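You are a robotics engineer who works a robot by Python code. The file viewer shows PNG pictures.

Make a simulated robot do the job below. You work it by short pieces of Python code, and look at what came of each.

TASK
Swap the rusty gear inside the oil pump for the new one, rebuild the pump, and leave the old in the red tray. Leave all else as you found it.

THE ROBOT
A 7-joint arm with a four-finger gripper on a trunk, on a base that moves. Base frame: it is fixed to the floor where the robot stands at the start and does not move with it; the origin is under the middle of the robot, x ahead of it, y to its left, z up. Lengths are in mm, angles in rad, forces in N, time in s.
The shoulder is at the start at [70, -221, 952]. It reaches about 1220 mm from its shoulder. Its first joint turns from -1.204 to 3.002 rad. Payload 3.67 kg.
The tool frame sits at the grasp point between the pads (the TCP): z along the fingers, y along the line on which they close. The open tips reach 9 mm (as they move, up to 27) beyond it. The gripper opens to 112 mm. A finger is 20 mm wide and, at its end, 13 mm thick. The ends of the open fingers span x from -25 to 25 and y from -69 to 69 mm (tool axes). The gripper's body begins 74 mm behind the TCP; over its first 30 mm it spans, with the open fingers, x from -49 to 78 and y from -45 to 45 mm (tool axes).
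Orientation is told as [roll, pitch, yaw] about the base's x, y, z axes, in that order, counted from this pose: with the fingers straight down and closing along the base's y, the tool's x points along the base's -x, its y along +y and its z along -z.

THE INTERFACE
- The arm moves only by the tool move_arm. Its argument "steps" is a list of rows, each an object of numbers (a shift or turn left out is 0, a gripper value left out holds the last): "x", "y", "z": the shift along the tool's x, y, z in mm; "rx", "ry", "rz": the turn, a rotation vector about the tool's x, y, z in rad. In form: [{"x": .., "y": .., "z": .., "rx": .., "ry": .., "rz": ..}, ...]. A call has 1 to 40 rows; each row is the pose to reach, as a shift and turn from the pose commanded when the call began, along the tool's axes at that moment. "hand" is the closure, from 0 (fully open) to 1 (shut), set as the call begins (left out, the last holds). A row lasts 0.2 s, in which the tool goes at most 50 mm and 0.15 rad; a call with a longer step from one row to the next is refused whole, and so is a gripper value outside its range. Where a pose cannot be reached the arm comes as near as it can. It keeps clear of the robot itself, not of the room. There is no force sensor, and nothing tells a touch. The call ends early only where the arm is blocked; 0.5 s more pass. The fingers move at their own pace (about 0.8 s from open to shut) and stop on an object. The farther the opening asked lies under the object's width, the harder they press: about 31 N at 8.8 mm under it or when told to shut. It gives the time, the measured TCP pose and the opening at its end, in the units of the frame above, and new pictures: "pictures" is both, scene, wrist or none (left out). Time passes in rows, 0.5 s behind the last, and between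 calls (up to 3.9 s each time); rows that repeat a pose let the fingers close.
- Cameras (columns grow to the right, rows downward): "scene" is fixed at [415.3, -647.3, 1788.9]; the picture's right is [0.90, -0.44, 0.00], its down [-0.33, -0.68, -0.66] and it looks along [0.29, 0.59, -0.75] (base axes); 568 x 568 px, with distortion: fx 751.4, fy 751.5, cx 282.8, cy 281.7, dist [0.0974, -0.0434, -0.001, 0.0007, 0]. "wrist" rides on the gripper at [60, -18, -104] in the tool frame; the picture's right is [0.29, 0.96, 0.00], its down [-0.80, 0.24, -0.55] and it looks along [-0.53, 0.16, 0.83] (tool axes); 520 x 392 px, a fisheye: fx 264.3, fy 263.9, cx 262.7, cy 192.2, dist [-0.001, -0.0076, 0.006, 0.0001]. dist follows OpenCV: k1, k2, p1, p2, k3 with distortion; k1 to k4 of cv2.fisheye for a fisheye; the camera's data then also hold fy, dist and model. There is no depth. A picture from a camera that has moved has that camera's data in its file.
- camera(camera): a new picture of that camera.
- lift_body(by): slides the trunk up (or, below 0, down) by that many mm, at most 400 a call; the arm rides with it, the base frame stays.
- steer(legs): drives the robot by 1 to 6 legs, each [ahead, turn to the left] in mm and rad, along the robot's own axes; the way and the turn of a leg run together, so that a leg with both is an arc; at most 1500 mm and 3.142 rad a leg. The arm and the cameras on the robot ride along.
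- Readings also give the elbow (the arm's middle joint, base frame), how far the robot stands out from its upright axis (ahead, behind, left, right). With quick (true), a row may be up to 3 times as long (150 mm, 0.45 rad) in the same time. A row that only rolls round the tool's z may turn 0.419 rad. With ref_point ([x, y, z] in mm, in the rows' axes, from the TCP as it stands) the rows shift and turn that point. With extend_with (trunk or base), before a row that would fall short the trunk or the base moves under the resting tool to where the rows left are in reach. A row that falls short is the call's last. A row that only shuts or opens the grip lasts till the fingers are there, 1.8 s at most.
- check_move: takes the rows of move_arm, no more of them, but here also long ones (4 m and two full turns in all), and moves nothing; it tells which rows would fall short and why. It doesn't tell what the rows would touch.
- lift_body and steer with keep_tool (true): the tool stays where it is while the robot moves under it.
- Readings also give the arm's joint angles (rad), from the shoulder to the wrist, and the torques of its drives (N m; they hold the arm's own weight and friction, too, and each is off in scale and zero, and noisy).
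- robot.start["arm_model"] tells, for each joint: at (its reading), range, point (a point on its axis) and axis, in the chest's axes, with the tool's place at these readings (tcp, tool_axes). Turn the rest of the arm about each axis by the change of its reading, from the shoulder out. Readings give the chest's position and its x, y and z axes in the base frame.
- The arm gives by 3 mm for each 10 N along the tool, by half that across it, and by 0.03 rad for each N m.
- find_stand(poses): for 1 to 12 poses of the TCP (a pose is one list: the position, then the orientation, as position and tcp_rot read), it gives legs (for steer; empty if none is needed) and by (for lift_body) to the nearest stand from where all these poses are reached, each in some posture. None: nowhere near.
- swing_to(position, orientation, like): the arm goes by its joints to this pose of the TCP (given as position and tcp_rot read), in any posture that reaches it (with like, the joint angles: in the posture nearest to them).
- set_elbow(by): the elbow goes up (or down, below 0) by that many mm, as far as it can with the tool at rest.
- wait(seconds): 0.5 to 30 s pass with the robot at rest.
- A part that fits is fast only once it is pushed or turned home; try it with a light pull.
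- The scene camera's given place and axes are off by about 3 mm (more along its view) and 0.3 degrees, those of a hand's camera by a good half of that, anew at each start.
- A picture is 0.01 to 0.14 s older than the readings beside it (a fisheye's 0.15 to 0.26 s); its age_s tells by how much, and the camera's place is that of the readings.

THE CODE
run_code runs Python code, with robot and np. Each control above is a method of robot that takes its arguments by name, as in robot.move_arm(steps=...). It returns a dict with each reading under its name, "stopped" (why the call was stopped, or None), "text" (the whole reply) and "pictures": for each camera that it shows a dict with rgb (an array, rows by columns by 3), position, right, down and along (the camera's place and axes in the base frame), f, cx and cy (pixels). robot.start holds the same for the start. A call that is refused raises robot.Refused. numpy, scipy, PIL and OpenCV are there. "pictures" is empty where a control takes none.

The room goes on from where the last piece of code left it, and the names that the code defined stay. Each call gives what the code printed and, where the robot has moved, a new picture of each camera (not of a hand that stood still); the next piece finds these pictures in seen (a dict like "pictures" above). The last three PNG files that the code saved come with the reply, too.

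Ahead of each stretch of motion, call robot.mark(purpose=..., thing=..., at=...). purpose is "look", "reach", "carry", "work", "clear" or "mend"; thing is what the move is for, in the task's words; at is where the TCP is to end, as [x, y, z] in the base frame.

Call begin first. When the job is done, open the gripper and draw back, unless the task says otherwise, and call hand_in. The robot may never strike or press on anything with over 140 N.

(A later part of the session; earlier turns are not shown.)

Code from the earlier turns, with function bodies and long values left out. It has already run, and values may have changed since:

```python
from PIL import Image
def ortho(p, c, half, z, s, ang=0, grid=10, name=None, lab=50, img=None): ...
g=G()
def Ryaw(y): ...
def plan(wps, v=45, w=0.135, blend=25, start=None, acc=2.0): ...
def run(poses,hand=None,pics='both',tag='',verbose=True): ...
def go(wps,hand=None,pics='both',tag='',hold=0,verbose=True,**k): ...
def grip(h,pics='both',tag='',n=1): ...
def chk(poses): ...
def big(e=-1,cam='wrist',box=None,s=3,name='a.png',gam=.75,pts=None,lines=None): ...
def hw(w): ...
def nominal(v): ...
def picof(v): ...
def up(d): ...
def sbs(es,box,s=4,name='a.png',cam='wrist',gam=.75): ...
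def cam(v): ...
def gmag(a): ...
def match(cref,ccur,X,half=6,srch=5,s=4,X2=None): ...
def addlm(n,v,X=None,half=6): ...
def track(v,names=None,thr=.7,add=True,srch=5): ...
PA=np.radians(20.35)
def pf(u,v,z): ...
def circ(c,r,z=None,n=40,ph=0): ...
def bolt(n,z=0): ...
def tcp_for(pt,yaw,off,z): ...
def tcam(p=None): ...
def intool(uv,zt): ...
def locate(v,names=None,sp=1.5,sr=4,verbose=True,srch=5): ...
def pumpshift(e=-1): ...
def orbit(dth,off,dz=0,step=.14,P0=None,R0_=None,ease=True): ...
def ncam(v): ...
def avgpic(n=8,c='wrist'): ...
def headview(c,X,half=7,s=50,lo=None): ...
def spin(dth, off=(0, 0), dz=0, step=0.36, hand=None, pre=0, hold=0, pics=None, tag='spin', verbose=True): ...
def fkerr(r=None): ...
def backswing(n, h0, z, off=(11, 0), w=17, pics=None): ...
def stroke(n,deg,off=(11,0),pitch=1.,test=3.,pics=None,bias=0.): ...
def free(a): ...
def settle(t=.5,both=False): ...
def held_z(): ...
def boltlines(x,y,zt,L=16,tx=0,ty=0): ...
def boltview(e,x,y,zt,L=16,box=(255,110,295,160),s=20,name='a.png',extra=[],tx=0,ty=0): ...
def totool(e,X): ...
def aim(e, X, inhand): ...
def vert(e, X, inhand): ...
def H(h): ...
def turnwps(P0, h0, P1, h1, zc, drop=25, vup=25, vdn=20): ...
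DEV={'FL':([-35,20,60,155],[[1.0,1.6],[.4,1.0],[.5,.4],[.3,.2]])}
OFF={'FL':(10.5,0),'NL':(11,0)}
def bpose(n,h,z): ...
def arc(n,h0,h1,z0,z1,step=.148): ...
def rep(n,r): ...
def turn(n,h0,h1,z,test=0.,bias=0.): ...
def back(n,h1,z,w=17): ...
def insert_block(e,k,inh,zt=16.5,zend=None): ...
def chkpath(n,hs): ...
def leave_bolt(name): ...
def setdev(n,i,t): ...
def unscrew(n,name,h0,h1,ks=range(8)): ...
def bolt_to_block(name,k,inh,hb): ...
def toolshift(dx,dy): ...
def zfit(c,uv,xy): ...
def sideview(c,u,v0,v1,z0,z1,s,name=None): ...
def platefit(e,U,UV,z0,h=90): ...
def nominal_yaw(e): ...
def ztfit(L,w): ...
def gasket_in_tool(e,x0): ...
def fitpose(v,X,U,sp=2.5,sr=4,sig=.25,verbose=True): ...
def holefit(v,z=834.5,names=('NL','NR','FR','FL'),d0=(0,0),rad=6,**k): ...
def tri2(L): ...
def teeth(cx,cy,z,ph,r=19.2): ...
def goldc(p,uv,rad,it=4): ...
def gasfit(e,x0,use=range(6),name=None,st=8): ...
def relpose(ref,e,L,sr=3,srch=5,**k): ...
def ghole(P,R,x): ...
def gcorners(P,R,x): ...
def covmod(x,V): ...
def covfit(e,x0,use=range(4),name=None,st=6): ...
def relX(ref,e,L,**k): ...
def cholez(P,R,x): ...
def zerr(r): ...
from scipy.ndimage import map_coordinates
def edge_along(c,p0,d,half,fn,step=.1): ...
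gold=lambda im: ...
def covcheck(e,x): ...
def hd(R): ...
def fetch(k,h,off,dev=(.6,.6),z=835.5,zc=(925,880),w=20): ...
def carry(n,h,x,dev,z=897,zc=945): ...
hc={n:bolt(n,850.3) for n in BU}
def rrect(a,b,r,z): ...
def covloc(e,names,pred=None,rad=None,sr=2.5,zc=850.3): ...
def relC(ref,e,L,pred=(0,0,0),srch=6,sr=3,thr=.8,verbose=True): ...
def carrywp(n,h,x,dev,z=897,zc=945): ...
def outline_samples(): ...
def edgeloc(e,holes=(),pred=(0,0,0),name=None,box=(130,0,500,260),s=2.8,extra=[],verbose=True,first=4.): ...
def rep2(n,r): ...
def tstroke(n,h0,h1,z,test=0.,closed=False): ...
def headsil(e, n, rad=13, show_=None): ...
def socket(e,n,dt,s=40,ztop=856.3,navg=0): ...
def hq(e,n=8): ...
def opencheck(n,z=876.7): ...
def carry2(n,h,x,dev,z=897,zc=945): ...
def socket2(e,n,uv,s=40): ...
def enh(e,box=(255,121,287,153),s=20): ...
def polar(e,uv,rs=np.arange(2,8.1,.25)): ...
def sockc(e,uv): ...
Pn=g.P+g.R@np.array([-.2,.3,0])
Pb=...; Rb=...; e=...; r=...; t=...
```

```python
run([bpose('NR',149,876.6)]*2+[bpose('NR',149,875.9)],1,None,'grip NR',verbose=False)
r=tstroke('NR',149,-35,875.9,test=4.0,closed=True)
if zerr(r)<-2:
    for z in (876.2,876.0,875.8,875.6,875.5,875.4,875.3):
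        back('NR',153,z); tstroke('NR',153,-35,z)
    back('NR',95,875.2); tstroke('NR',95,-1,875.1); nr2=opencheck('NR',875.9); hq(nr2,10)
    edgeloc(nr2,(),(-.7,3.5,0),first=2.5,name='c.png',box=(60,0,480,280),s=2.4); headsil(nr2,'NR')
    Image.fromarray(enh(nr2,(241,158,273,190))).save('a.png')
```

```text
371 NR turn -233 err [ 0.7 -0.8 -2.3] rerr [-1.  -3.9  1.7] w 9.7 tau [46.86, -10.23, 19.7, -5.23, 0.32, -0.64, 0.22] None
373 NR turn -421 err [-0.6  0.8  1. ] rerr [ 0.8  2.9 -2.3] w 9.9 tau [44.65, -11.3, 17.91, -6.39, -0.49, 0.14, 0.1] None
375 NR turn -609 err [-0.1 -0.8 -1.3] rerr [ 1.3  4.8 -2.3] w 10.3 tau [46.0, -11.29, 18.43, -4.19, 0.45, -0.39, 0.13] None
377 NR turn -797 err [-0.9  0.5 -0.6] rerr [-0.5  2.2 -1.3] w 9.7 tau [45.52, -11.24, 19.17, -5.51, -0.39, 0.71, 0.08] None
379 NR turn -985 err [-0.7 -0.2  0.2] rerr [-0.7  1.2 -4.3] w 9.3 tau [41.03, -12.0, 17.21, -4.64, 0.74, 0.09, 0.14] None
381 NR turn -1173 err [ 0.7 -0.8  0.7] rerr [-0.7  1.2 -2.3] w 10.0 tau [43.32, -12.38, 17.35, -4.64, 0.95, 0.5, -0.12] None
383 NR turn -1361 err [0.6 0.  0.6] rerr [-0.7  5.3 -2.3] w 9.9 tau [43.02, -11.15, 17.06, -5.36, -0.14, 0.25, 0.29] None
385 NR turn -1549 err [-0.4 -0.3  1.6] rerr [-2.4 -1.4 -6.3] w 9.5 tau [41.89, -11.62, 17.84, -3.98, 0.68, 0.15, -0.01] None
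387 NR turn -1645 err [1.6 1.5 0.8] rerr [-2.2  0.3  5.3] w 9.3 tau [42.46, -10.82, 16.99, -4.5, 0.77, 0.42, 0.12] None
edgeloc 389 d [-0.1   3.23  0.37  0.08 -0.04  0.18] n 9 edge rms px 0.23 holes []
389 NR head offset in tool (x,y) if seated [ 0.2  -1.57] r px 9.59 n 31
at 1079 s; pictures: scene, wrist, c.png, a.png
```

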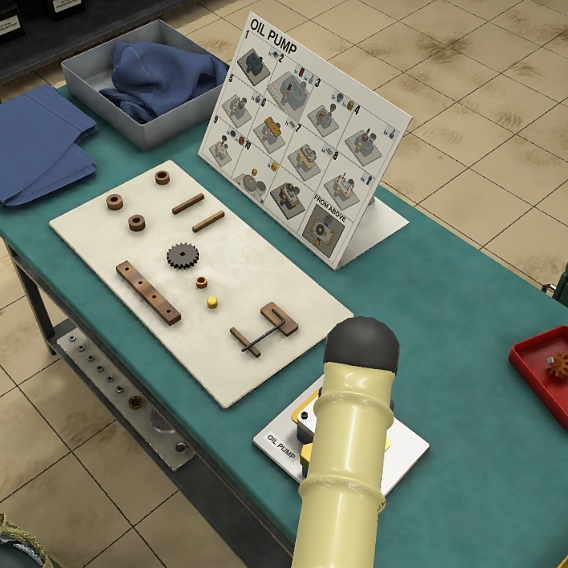

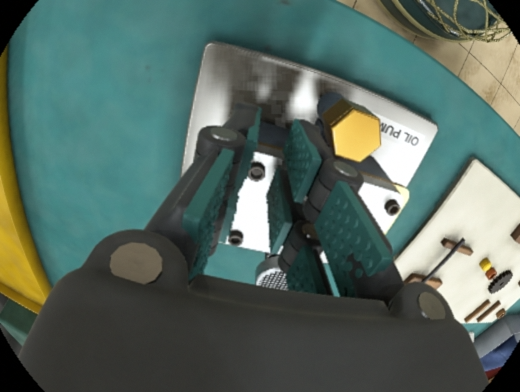

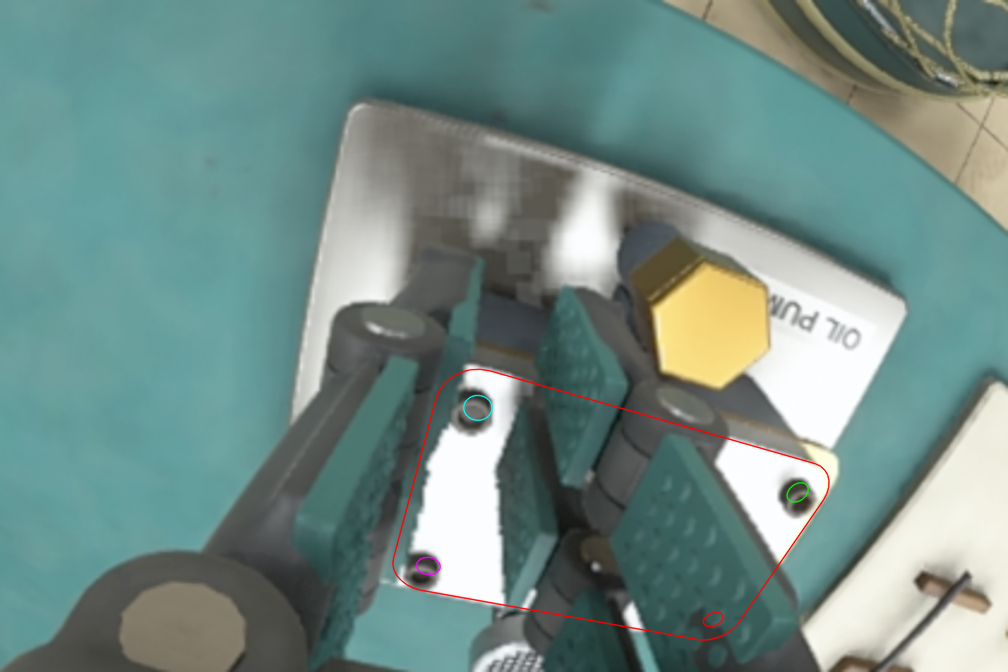

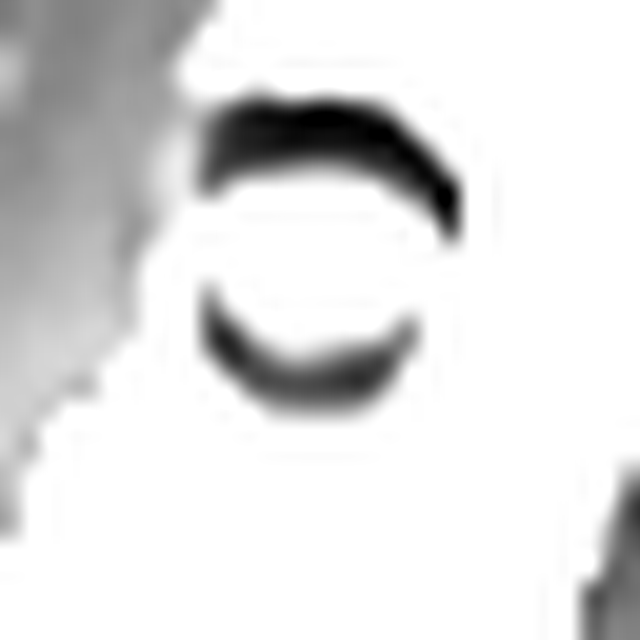

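```python
run([bpose('NR',-1,875.0)],None,None,'deeper',verbose=False)
tstroke('NR',-1,-33,875.0); back('NR',-1,875.9); e=settle(); nr3=e; hq(e,10)
def enh2(e,box,s=20,rng=130):
    p=picof(e)['rgb'][box[1]:box[3],box[0]:box[2]].astype(float).mean(2); p=np.clip((p-p.min())/rng,0,1)**.8*255
    return np.array(Image.fromarray(p.astype(np.uint8)).resize((p.shape[1]*s,p.shape[0]*s),Image.LANCZOS))
Image.fromarray(np.hstack([enh2(nr2,(241,156,273,188)),enh2(nr3,(241,156,273,188))])).save('a.png')
```

```text
391 NR turn -1677 err [-0.8  0.8  1.2] rerr [-5.3 -0.9  3.8] w 10.1 tau [42.97, -11.0, 17.54, -3.27, 0.82, 0.16, 0.05] None
at 1084 s; pictures: scene, wrist, a.png
```

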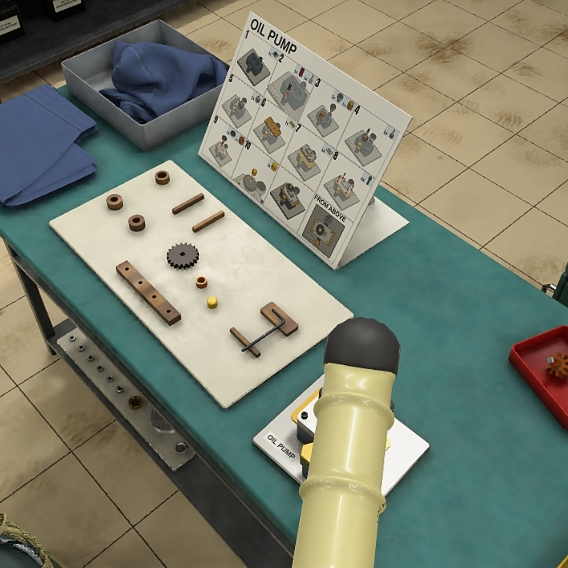

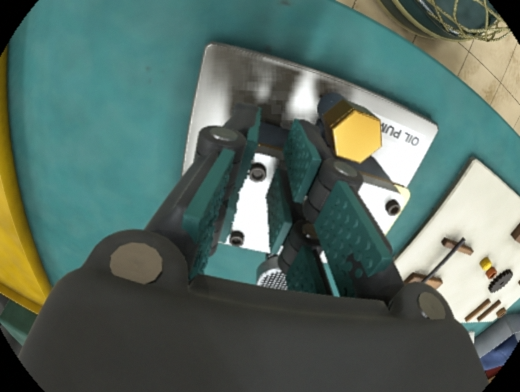

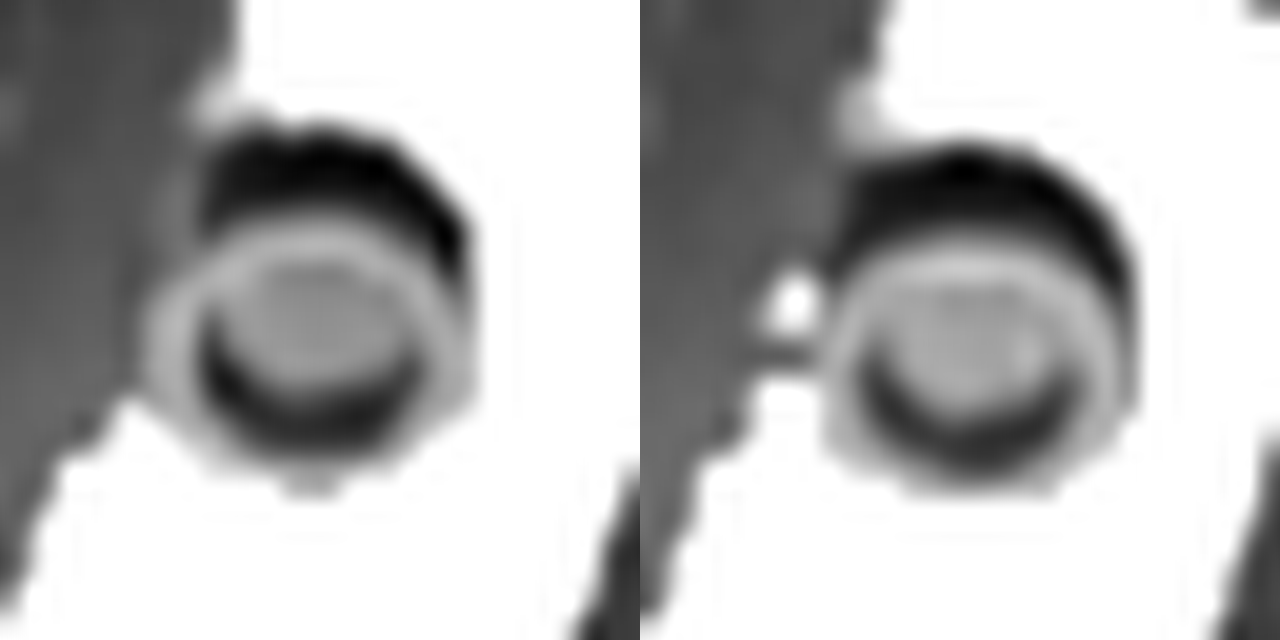

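```python
def band(e,uv):
    im=picof(e)['rgb'].astype(float).mean(2); a=np.radians(np.arange(-100,101,4.)); t=np.arange(1,8,.1)
    P=map_coordinates(im,[uv[1]+np.outer(t,np.cos(a))*.84,uv[0]+np.outer(t,np.sin(a))],order=3); return P
A=np.vstack([band(nr2,(241+310/20-.5,156+355/20-.5)),band(nr3,(241+330/20-.5,156+378/20-.5))]); A=np.clip((A-A.min())/110,0,1)*255
Image.fromarray(A.astype(np.uint8)).resize((1020,560),Image.BICUBIC).save('a.png')
for e_ in (113,114): print(e_,nominal(e_)[0],hd(nominal(e_)[1]))
sbs([114,nr3],(236,150,280,196),13,'b.png',gam=.6)
```

```text
113 [ 706.11 -242.71  893.  ] -35.0
114 [ 706.32 -242.04  875.3 ] -35.0
at 1084 s; pictures: a.png, b.png
```

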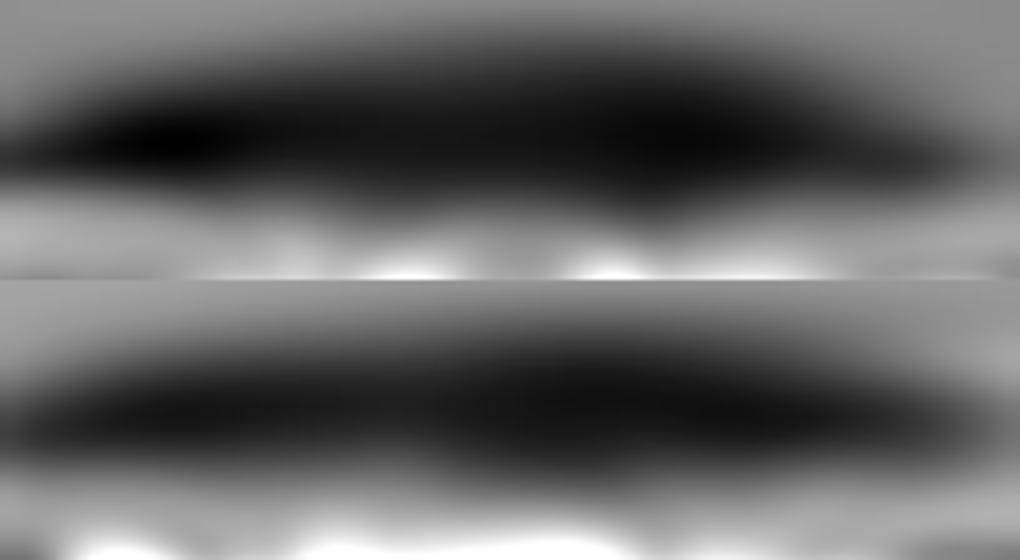

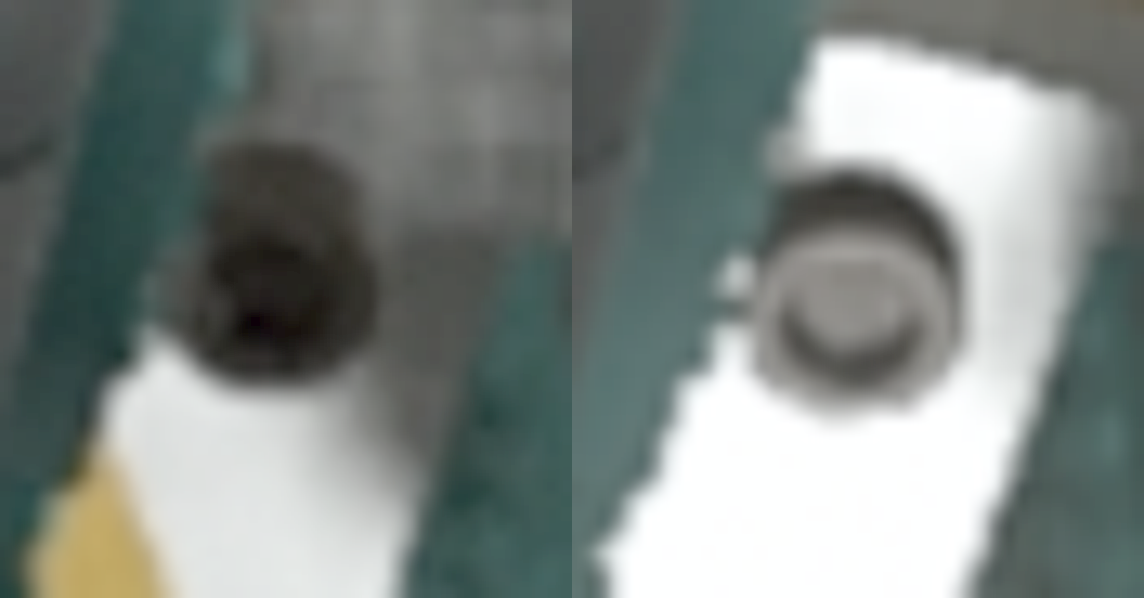

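```python
run([bpose('NR',-1,875.0)],None,None,'deeper',verbose=False)
tstroke('NR',-1,-33,875.0); back('NR',-1,875.9); e=settle(); nr4=e; hq(e,10)
Image.fromarray(np.hstack([enh2(e_,(243,158,273,188),16) for e_ in (nr2,nr3,nr4)])).save('a.png')
```

```text
395 NR turn -1709 err [ 0.4 -0.1  0.7] rerr [ 0.5 -2.2  1.8] w 10.0 tau [42.85, -11.3, 16.74, -3.12, 0.52, 0.17, 0.15] None
at 1089 s; pictures: scene, wrist, a.png
```

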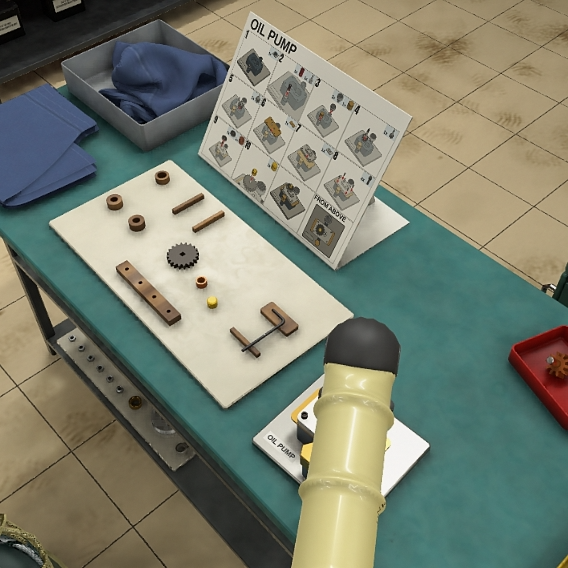

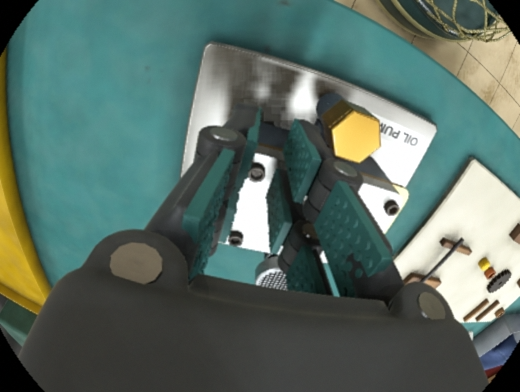

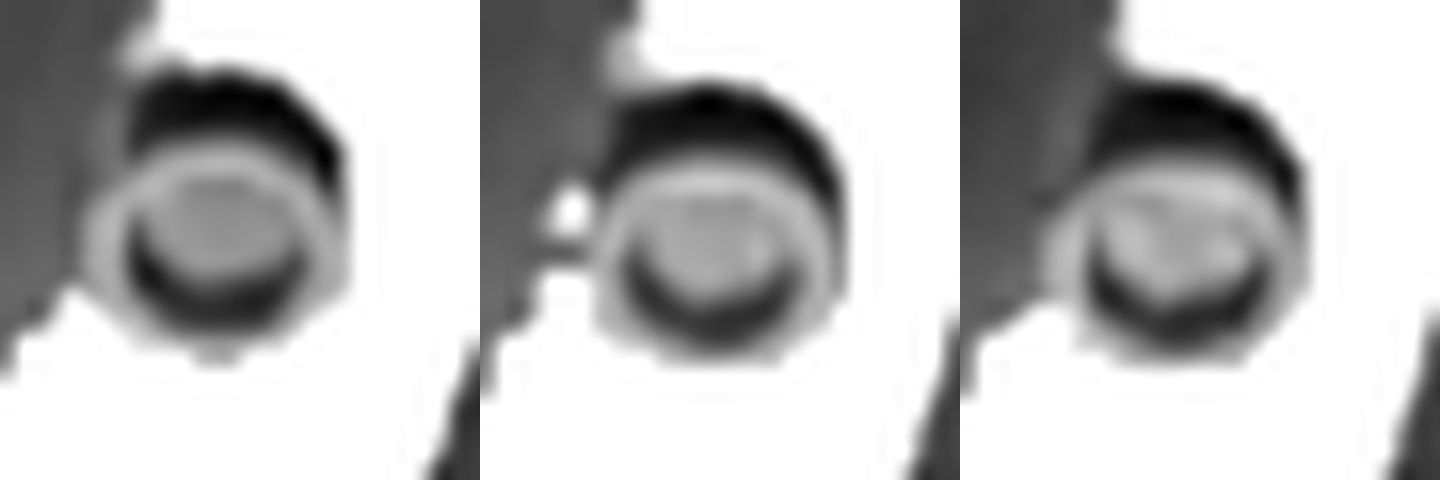

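```python
for i in range(0,21):
    e=g.log[i]; r=e['r']; print(i,e['tag'],e['Pc'].round(1),round(hd(e['Rc']),1),'err',np.round(np.array(r['position'])-e['Pc'],1),'t1',r['joint torques'][0],'w',r['gripper_width'],list(e['pics']))
ims=[big(i,'wrist',(150,20,400,260),1.9,None) for i in (15,16,17,18,19,20)]
Image.fromarray(np.vstack([np.hstack(ims[:3]),np.hstack(ims[3:])])).save('a.png')
```

```text
0 way in [ 715. -240.  940.] 0.1 err [ 0.1 -1.7  0.6] t1 37.96 w 55.8 ['scene', 'wrist']
1 over cap [ 724.6 -171.7  936. ] 0.2 err [ 0.7 -1.6 -0.3] t1 40.09 w 39.9 ['scene', 'wrist']
2 at cap [ 719.2 -176.1  908. ] 0.2 err [ 0.2 -1.1 -1.1] t1 40.17 w 34.0 ['wrist']
3 cap gripped [ 719.2 -176.1  908. ] 0.2 err [ 0.2 -1.1 -1.3] t1 41.56 w 14.2 ['scene', 'wrist']
4 pull cap [ 719.2 -176.1  914. ] 0.2 err [ 1.6 -1.9  0.7] t1 39.65 w 14.2 ['scene', 'wrist']
5 cap over mat [660. 135. 842.] -6.9 err [ 0.9 -0.5  2.2] t1 39.73 w 14.2 ['scene', 'wrist']
6 cap down [660. 135. 818.] -6.8 err [ 0.3 -1.3 -0.1] t1 41.52 w 14.2 ['scene', 'wrist']
7 cap down2 [660. 135. 816.] -6.8 err [ 0.3 -1.2  0.1] t1 38.97 w 14.2 ['wrist']
8 cap left [660. 135. 850.] -6.8 err [ 1.1 -0.7 -0.2] t1 39.38 w 29.6 ['wrist']
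9 over sprocket [ 719.2 -176.4  916. ] 0.2 err [ 1.2 -3.5 -0.8] t1 40.12 w 76.1 ['scene', 'wrist']
10 at sprocket [ 719.5 -176.4  898. ] 0.2 err [ 1.3 -1.7  2. ] t1 40.95 w 68.1 []
11 sprocket gripped [ 719.5 -176.4  898. ] 0.2 err [ 1.1 -1.9  1.8] t1 41.07 w 54.4 ['wrist']
12 pull sprocket [ 719.5 -176.4  904. ] 0.2 err [-0.7 -2.3 -0.7] t1 41.24 w 54.4 ['scene', 'wrist']
13 sprocket down [655.  260.  814.5] 0.2 err [ 0.8 -1.9  3.9] t1 35.93 w 54.4 ['scene', 'wrist']
14 sprocket left [655. 260. 852.] 0.2 err [ 1.3 -1.6  1. ] t1 42.91 w 68.1 ['wrist', 'scene']
15 over spacer [ 719.5 -176.4  920. ] 0.2 err [-0.5 -2.1 -1.2] t1 42.4 w 33.9 ['scene', 'wrist']
16 at spacer [ 719.5 -176.4  888.5] 0.2 err [ 0.7 -1.1 -0.8] t1 42.87 w 33.9 ['wrist', 'scene']
17 spacer gripped [ 719.5 -176.4  888.5] 0.2 err [-0.7 -2.6  0. ] t1 42.55 w 17.0 ['wrist', 'scene']
18 pull spacer [ 719.5 -176.4  898.5] 0.2 err [ 0.2 -0.9  0.2] t1 41.93 w 17.1 ['scene', 'wrist']
19 spacer down [660. 185. 817.] 0.2 err [1.8 0.2 3.6] t1 39.61 w 17.1 ['scene', 'wrist']
20 spacer left [660. 185. 852.] 0.2 err [ 1.1 -1.3  0.3] t1 42.39 w 30.0 ['wrist', 'scene']
at 1089 s; pictures: a.png
```

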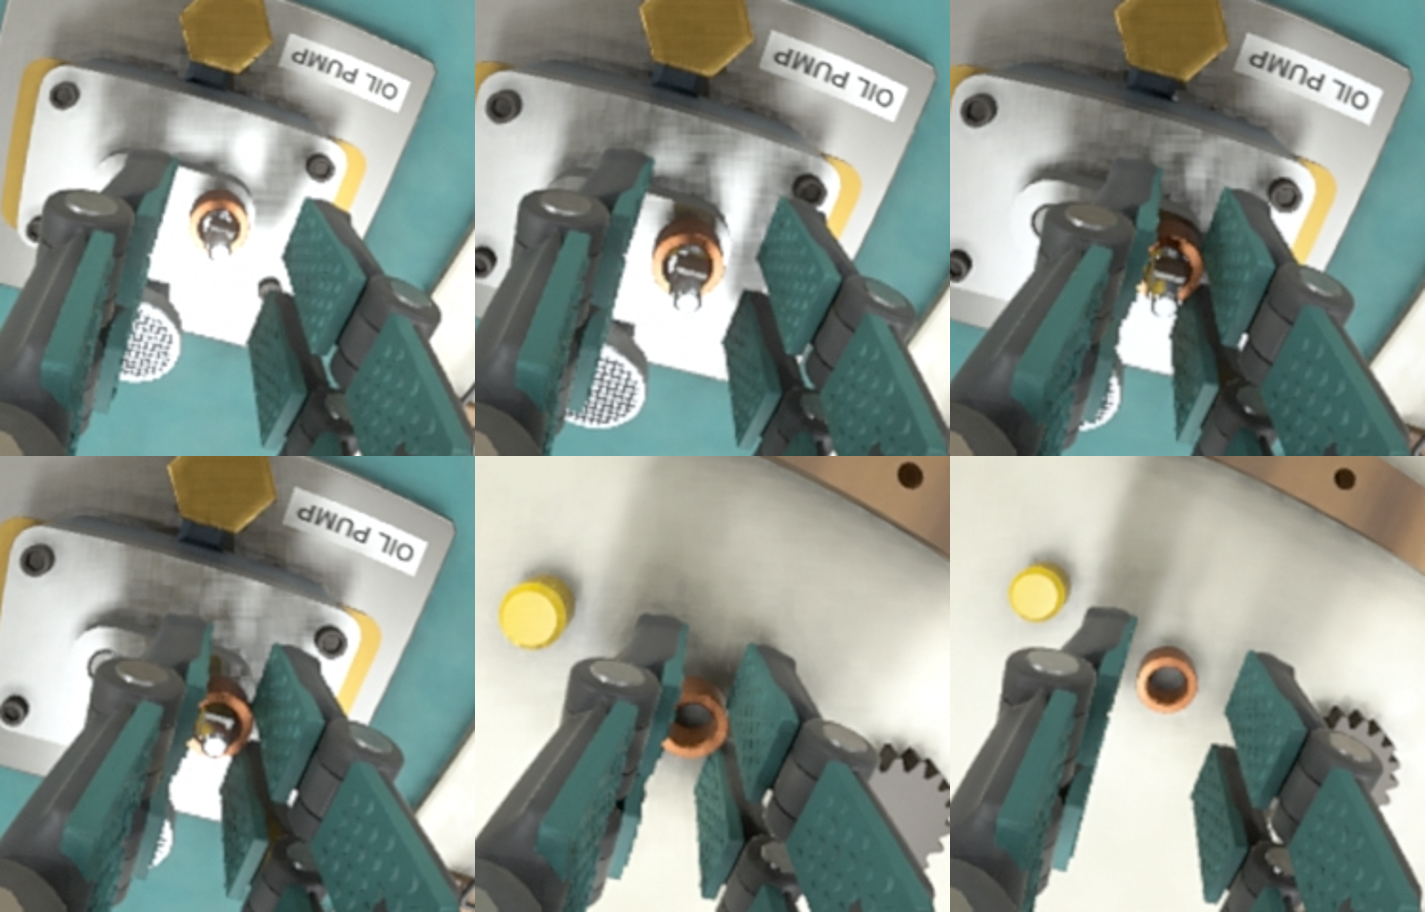

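```python
Ps=np.array([660.1,184.8,819.8]); R0h=Ryaw(H(0.2))
robot.mark(purpose='reach',thing='spacer',at=Ps.tolist())
p=[(g.P.copy(),g.R)]*0+plan([(np.r_[g.P[:2],925],None,25),(np.r_[g.P[:2]+[-8,120],925],R0h),(np.r_[Ps[:2],875],R0h),(Ps,R0h,18)])
run(p[:3],None,None,'up',verbose=False) if False else None
run(p,hw(30),None,'round spacer'); g.head=.2; e=settle(both=True); sp0=e
sbs([19,e],(200,90,340,220),5,'a.png')
```

```text
[398] round spacer t 1092.6 P [660.1 185.9 819.9] err [0.  1.1 0.1] rerr(mrad) [-2.22  0.24 -3.66] w 29.6 stop None 
   q [1.871, 0.187, 1.396, 1.681, -1.286, -1.429, 1.093] tau [51.74, 0.64, 18.12, -4.28, 0.19, 0.06, 0.18] chest z 952.2
at 1093 s; pictures: scene, wrist, a.png
```

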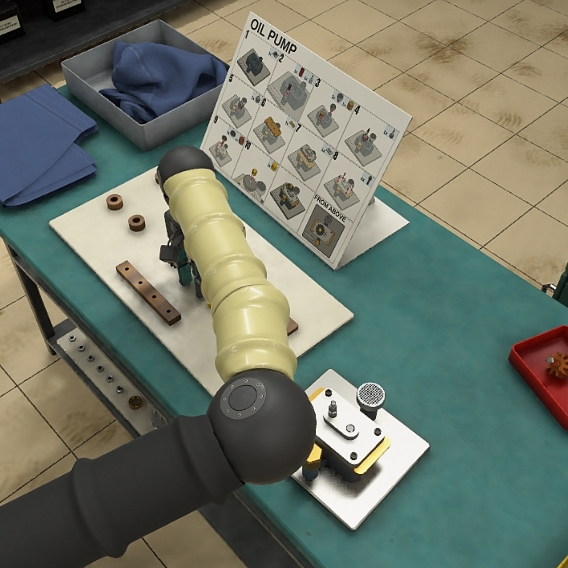

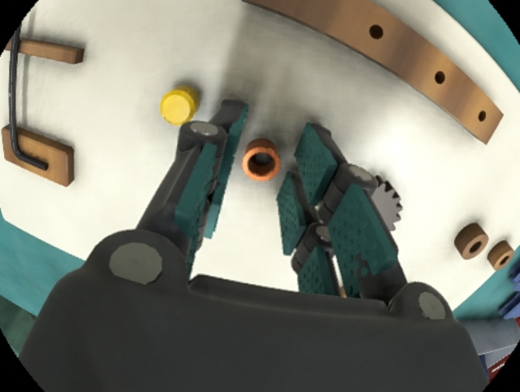

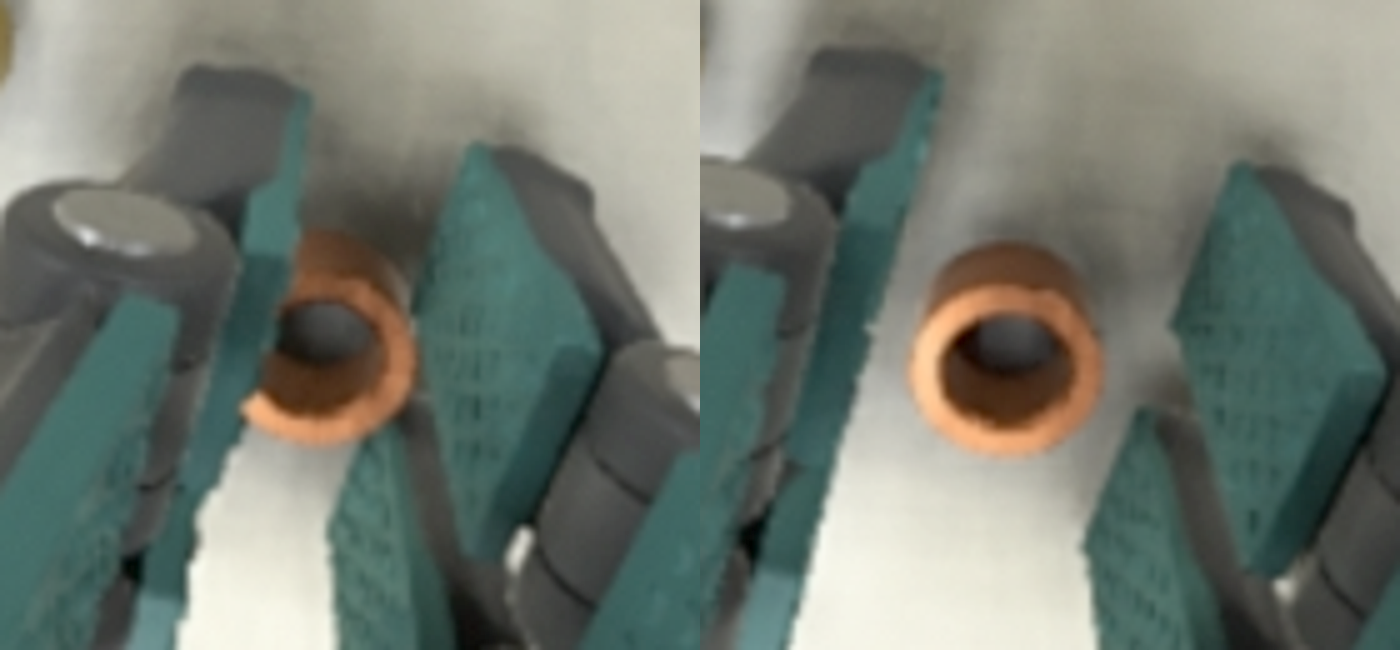

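```python
Pn=g.P+g.R@np.array([-1.,-.9,0]); run([(Pn,g.R)]*3,1,None,'grip spacer')
SHt=pf(0,16.5,891); Pq=np.r_[SHt[:2]-[-.5,3.2],923.]
robot.mark(purpose='carry',thing='spacer',at=[float(Pq[0]),float(Pq[1]),888.])
go([(g.P+[0,0,30],None,20),(np.r_[Pq[:2]+[-20,130],938],None),(np.r_[Pq[:2],938],None),(Pq,None,14)],pics=None,tag='spacer over'); e=settle(both=True); sp1=e; hq(e,6)
edgeloc(e,(),(-.5,3.2,0),first=2.5,name='b.png',box=(100,0,440,260),s=3); t=totool(e,SHt); print(t)
big(tcam(picof(e)),None,(230,115,300,190),12,'a.png',lines=[circ((0,-.2,16),9.9),circ(t,3.5),circ((0,-.2,28),6.4)]);
```

```text
[400] grip spacer t 1093.8 P [661.1 184.  820.4] err [-0.25 -0.31  0.6 ] rerr(mrad) [-2.58  1.17  2.34] w 17.3 stop None 
   q [1.871, 0.188, 1.396, 1.679, -1.286, -1.429, 1.082] tau [51.33, 1.58, 18.11, -5.63, 0.07, 0.15, 0.24] chest z 952.2
[401] spacer over t 1096.8 P [ 718.6 -180.2  925.7] err [-1.41 -0.77  2.7 ] rerr(mrad) [-2.58  1.17  3.34] w 17.3 stop None 
   q [1.981, 0.785, 1.408, 1.803, -1.26, -1.635, 0.642] tau [45.69, -9.52, 17.72, -4.81, 0.18, 0.03, 0.15] chest z 952.2
edgeloc 402 d [-1.58  4.16  0.52 -0.16 -0.03  2.88] n 36 edge rms px 0.17 holes []
[-0.75 -1.19 32.52]
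at 1097 s; pictures: scene, wrist, b.png, a.png
```

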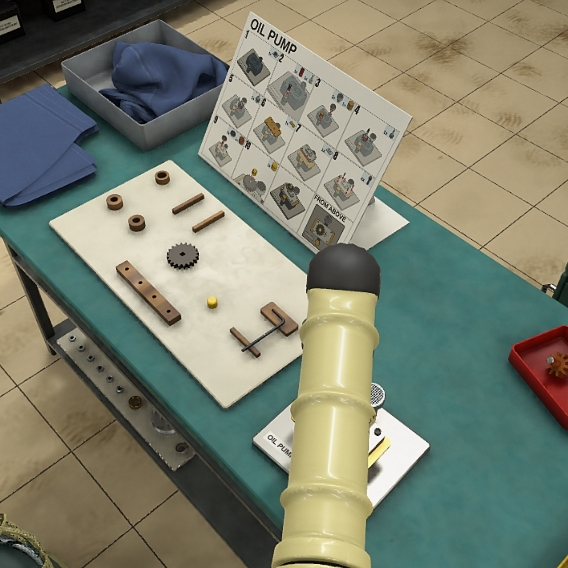

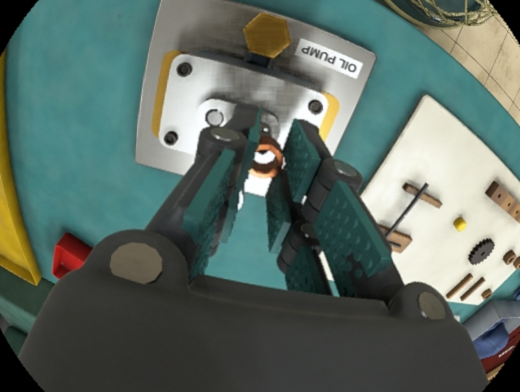

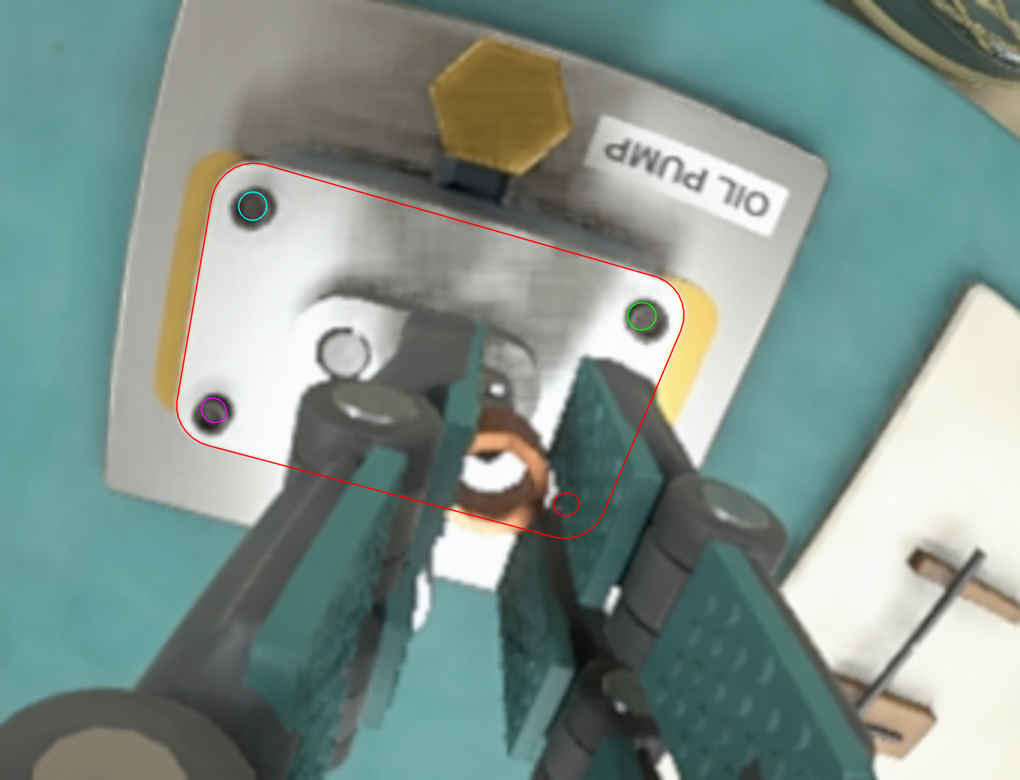

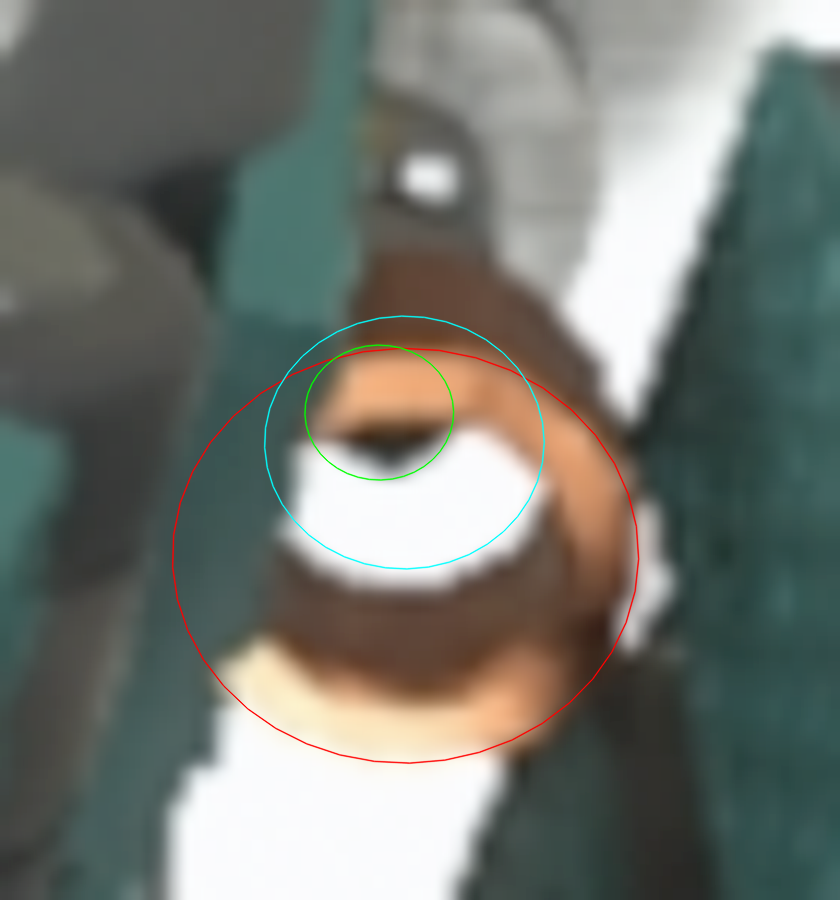

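```python
robot.mark(purpose='work',thing='spacer',at=[float(g.P[0]),float(g.P[1]),887.])
Pn=g.P+g.R@np.array([-.7,-.6,0])
r=go([(np.r_[Pn[:2],918],None,4),(np.r_[Pn[:2],895],None,4)],pics=None,tag='spacer on shaft',acc=1.2)
if zerr(r)<3.2:
    r=go([(np.r_[Pn[:2],885.5],None,3.5)],pics=None,tag='spacer home',acc=1.2)
e=settle(); sp2=e
edgeloc(e,(),(-1,3.5,1),first=2.5); print(totool(e,pf(0,16.5,872)))
sbs([17,e],(200,90,340,220),5,'a.png')
```

```text
[403] spacer on shaft t 1099.4 P [ 719.6 -179.5  894.2] err [-1.28  0.25 -0.8 ] rerr(mrad) [-1.99  2.45  3.34] w 17.3 stop None 
   q [1.955, 0.792, 1.393, 1.819, -1.288, -1.604, 0.646] tau [45.78, -7.02, 17.32, -5.83, 0.08, -0.11, 0.16] chest z 951.5
[404] spacer home t 1100.6 P [ 721.3 -179.3  888.5] err [0.42 0.45 3.  ] rerr(mrad) [-1.29  0.58  3.34] w 17.3 stop None 
   q [1.95, 0.791, 1.384, 1.822, -1.293, -1.592, 0.648] tau [44.83, -9.06, 15.38, -5.04, -0.03, 0.37, 0.1] chest z 951.6
edgeloc 405 d [-0.72  4.54  1.86 -0.34 -0.22  3.57] n 35 edge rms px 0.19 holes []
[ 0.94 -0.68 15.37]
at 1101 s; pictures: scene, wrist, a.png
```

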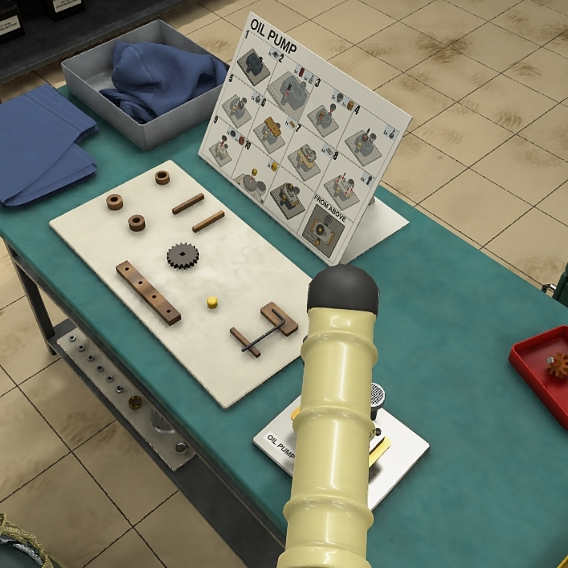

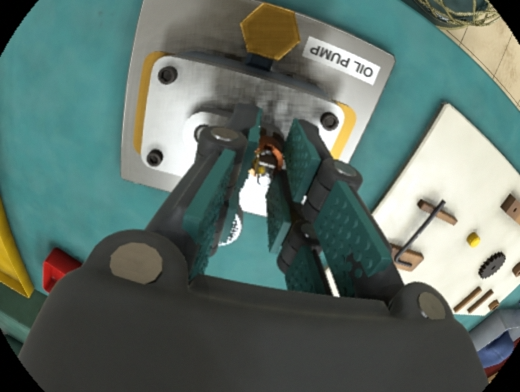

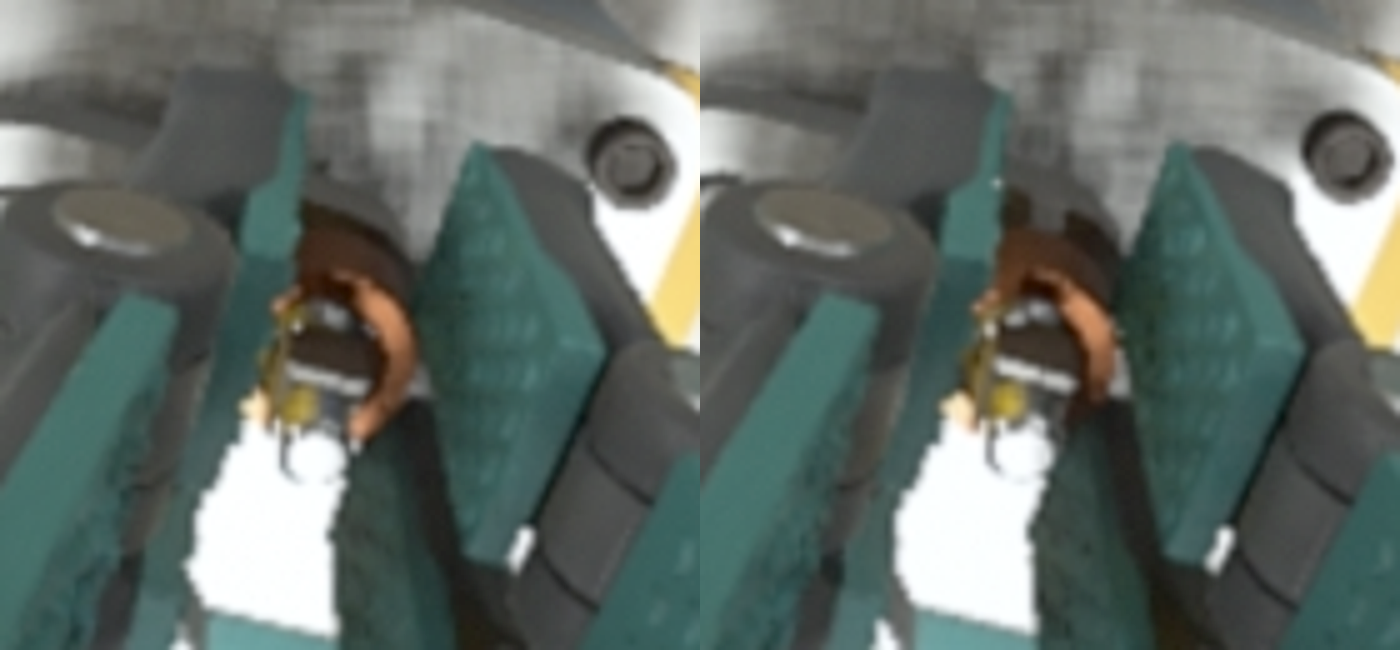

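```python
robot.mark(purpose='clear',thing='spacer',at=[float(g.P[0]),float(g.P[1]),920.])
P0=np.r_[g.P[:2],888.2]
run([(P0,g.R)]*2+plan([(np.r_[g.P[:2],920],None,20)],start=(P0,g.R),acc=1.5),hw(32),None,'spacer left'); e=settle(both=True); sp3=e; hq(e,8)
edgeloc(e,(),(-1,4,0),first=2.5); edgeloc(15,(),(0,0,0),first=2.5)
Image.fromarray(np.hstack([ortho(cam(e_),SHt,14,881.5,22,ang=PA,grid=0) for e_ in (15,sp3)])).save('a.png')
sbs([15,sp3],(150,20,400,220),2.8,'b.png')
ims=[big(i,'wrist',(130,20,420,280),2.2,None) for i in (11,13,14)]; Image.fromarray(np.hstack(ims)).save('c.png')
```

```text
[406] spacer left t 1102.7 P [ 720.9 -178.3  922.8] err [0.02 1.45 2.8 ] rerr(mrad) [ 1.29 -0.58  2.34] w 31.9 stop None 
   q [1.979, 0.784, 1.405, 1.801, -1.262, -1.63, 0.641] tau [46.46, -9.33, 17.26, -5.34, 0.05, 0.0, 0.11] chest z 953.6
edgeloc 407 d [-1.57  5.41 -0.07 -0.08  0.11  2.28] n 33 edge rms px 0.15 holes []
edgeloc 15 d [ 0.15 -0.5  -1.39 -0.01 -0.01  0.44] n 32 edge rms px 0.08 holes []
at 1103 s; pictures: scene, wrist, a.png, b.png, c.png
```

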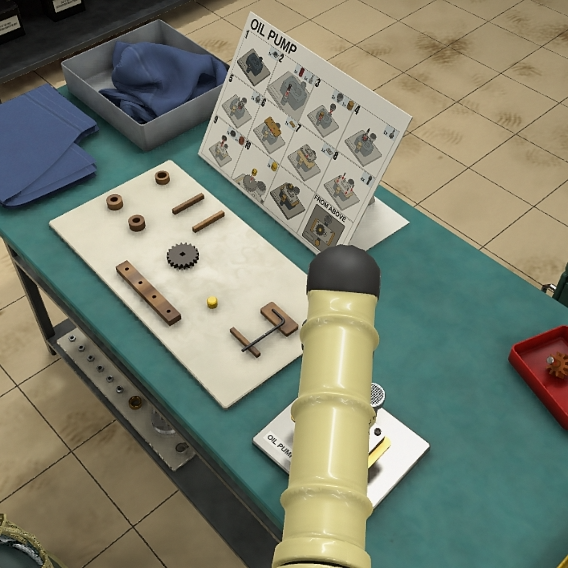

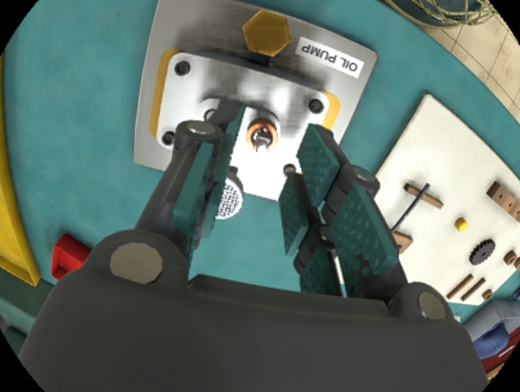

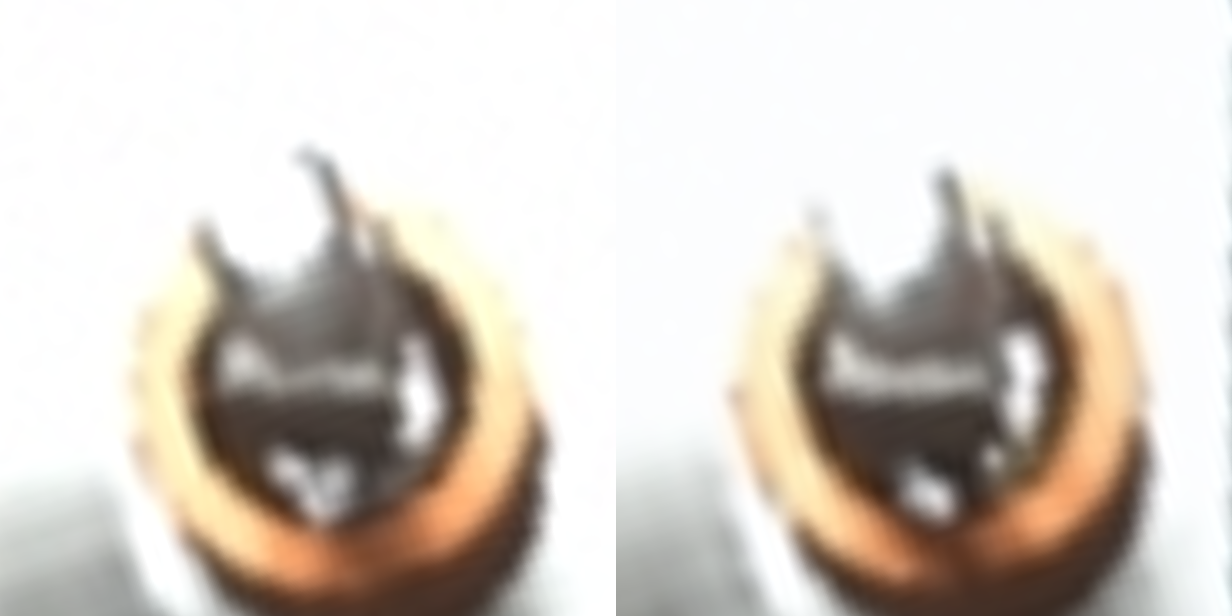

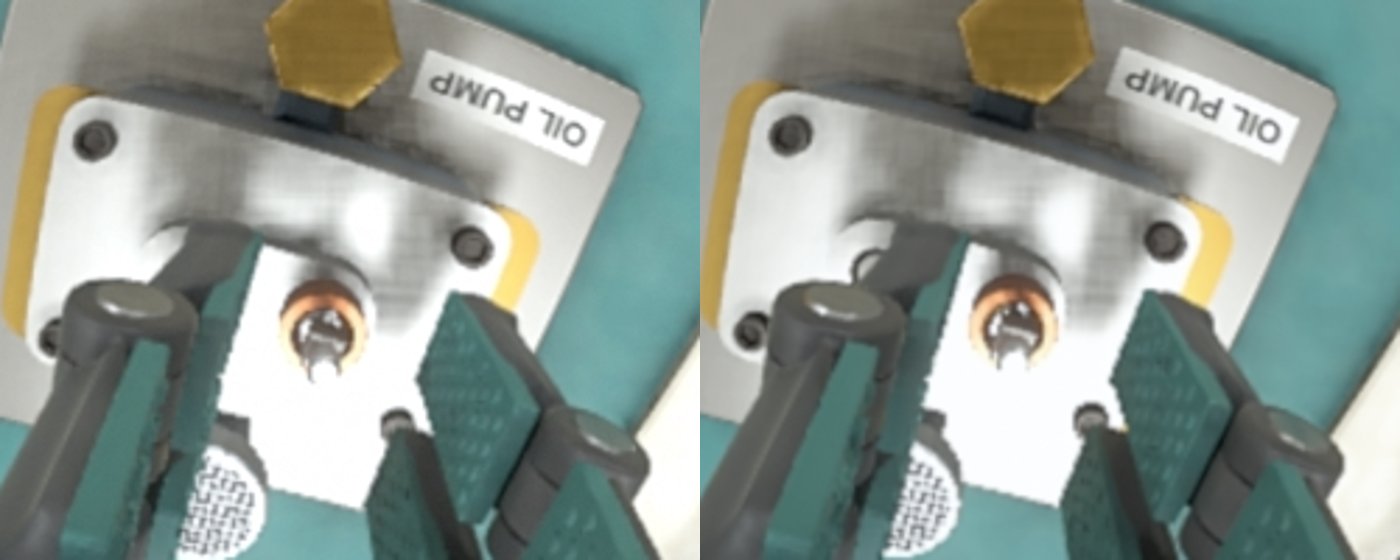

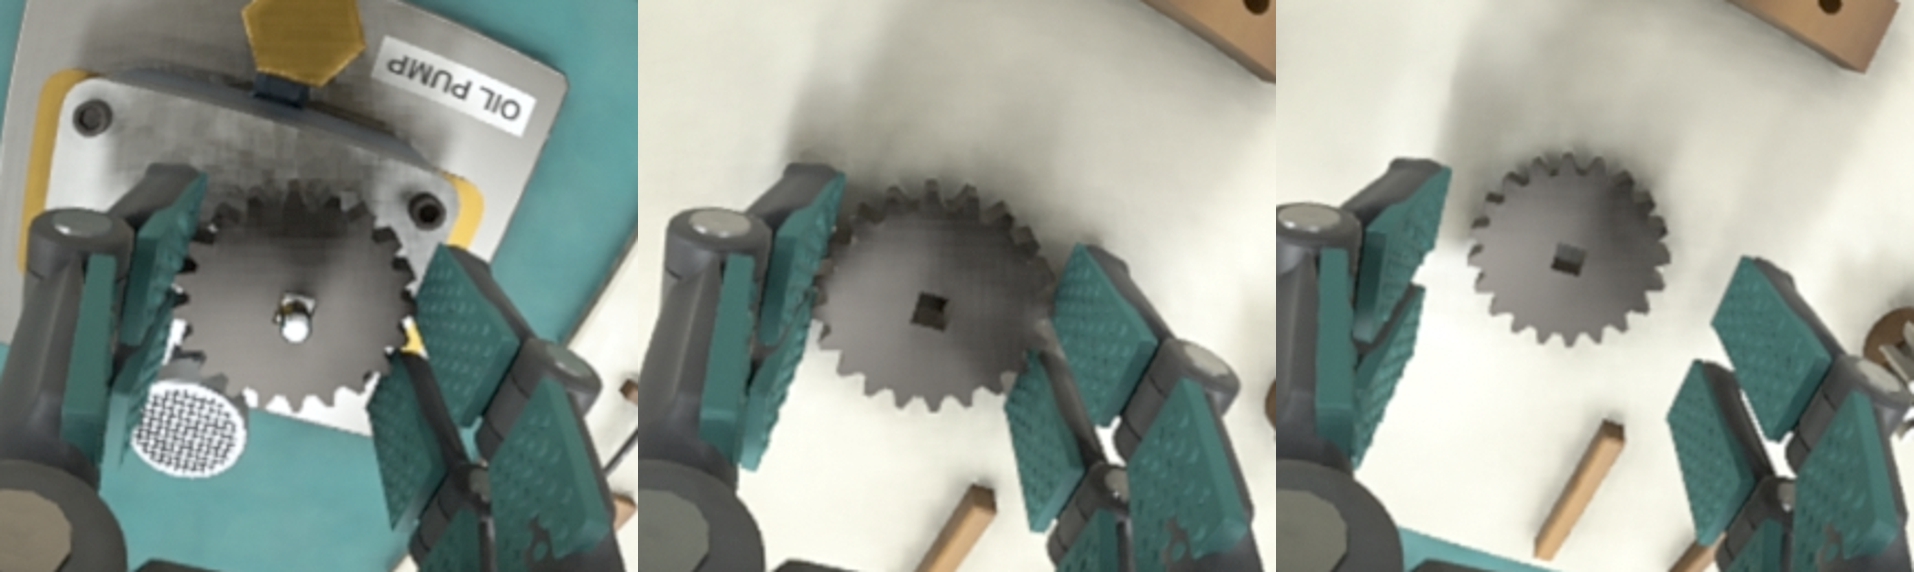

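```python
Ps=np.array([655.3,258.9,818.0])
robot.mark(purpose='reach',thing='sprocket',at=Ps.tolist())
go([(g.P+[-6,70,5],None),(np.r_[Ps[:2],875],R0h),(Ps,R0h,18)],hand=hw(68),pics=None,tag='round sprocket'); e=settle(both=True); sk0=e
sbs([13,e],(180,80,350,230),4,'a.png')
```

```text
[408] round sprocket t 1106.7 P [656.  261.  820.2] err [0.7 2.1 2.2] rerr(mrad) [0.94 0.35 5.33] w 67.9 stop None 
   q [1.866, 0.045, 1.405, 1.557, -1.271, -1.429, 1.101] tau [52.56, 2.1, 17.66, -4.75, 0.13, 0.06, 0.19] chest z 953.1
at 1107 s; pictures: scene, wrist, a.png
```

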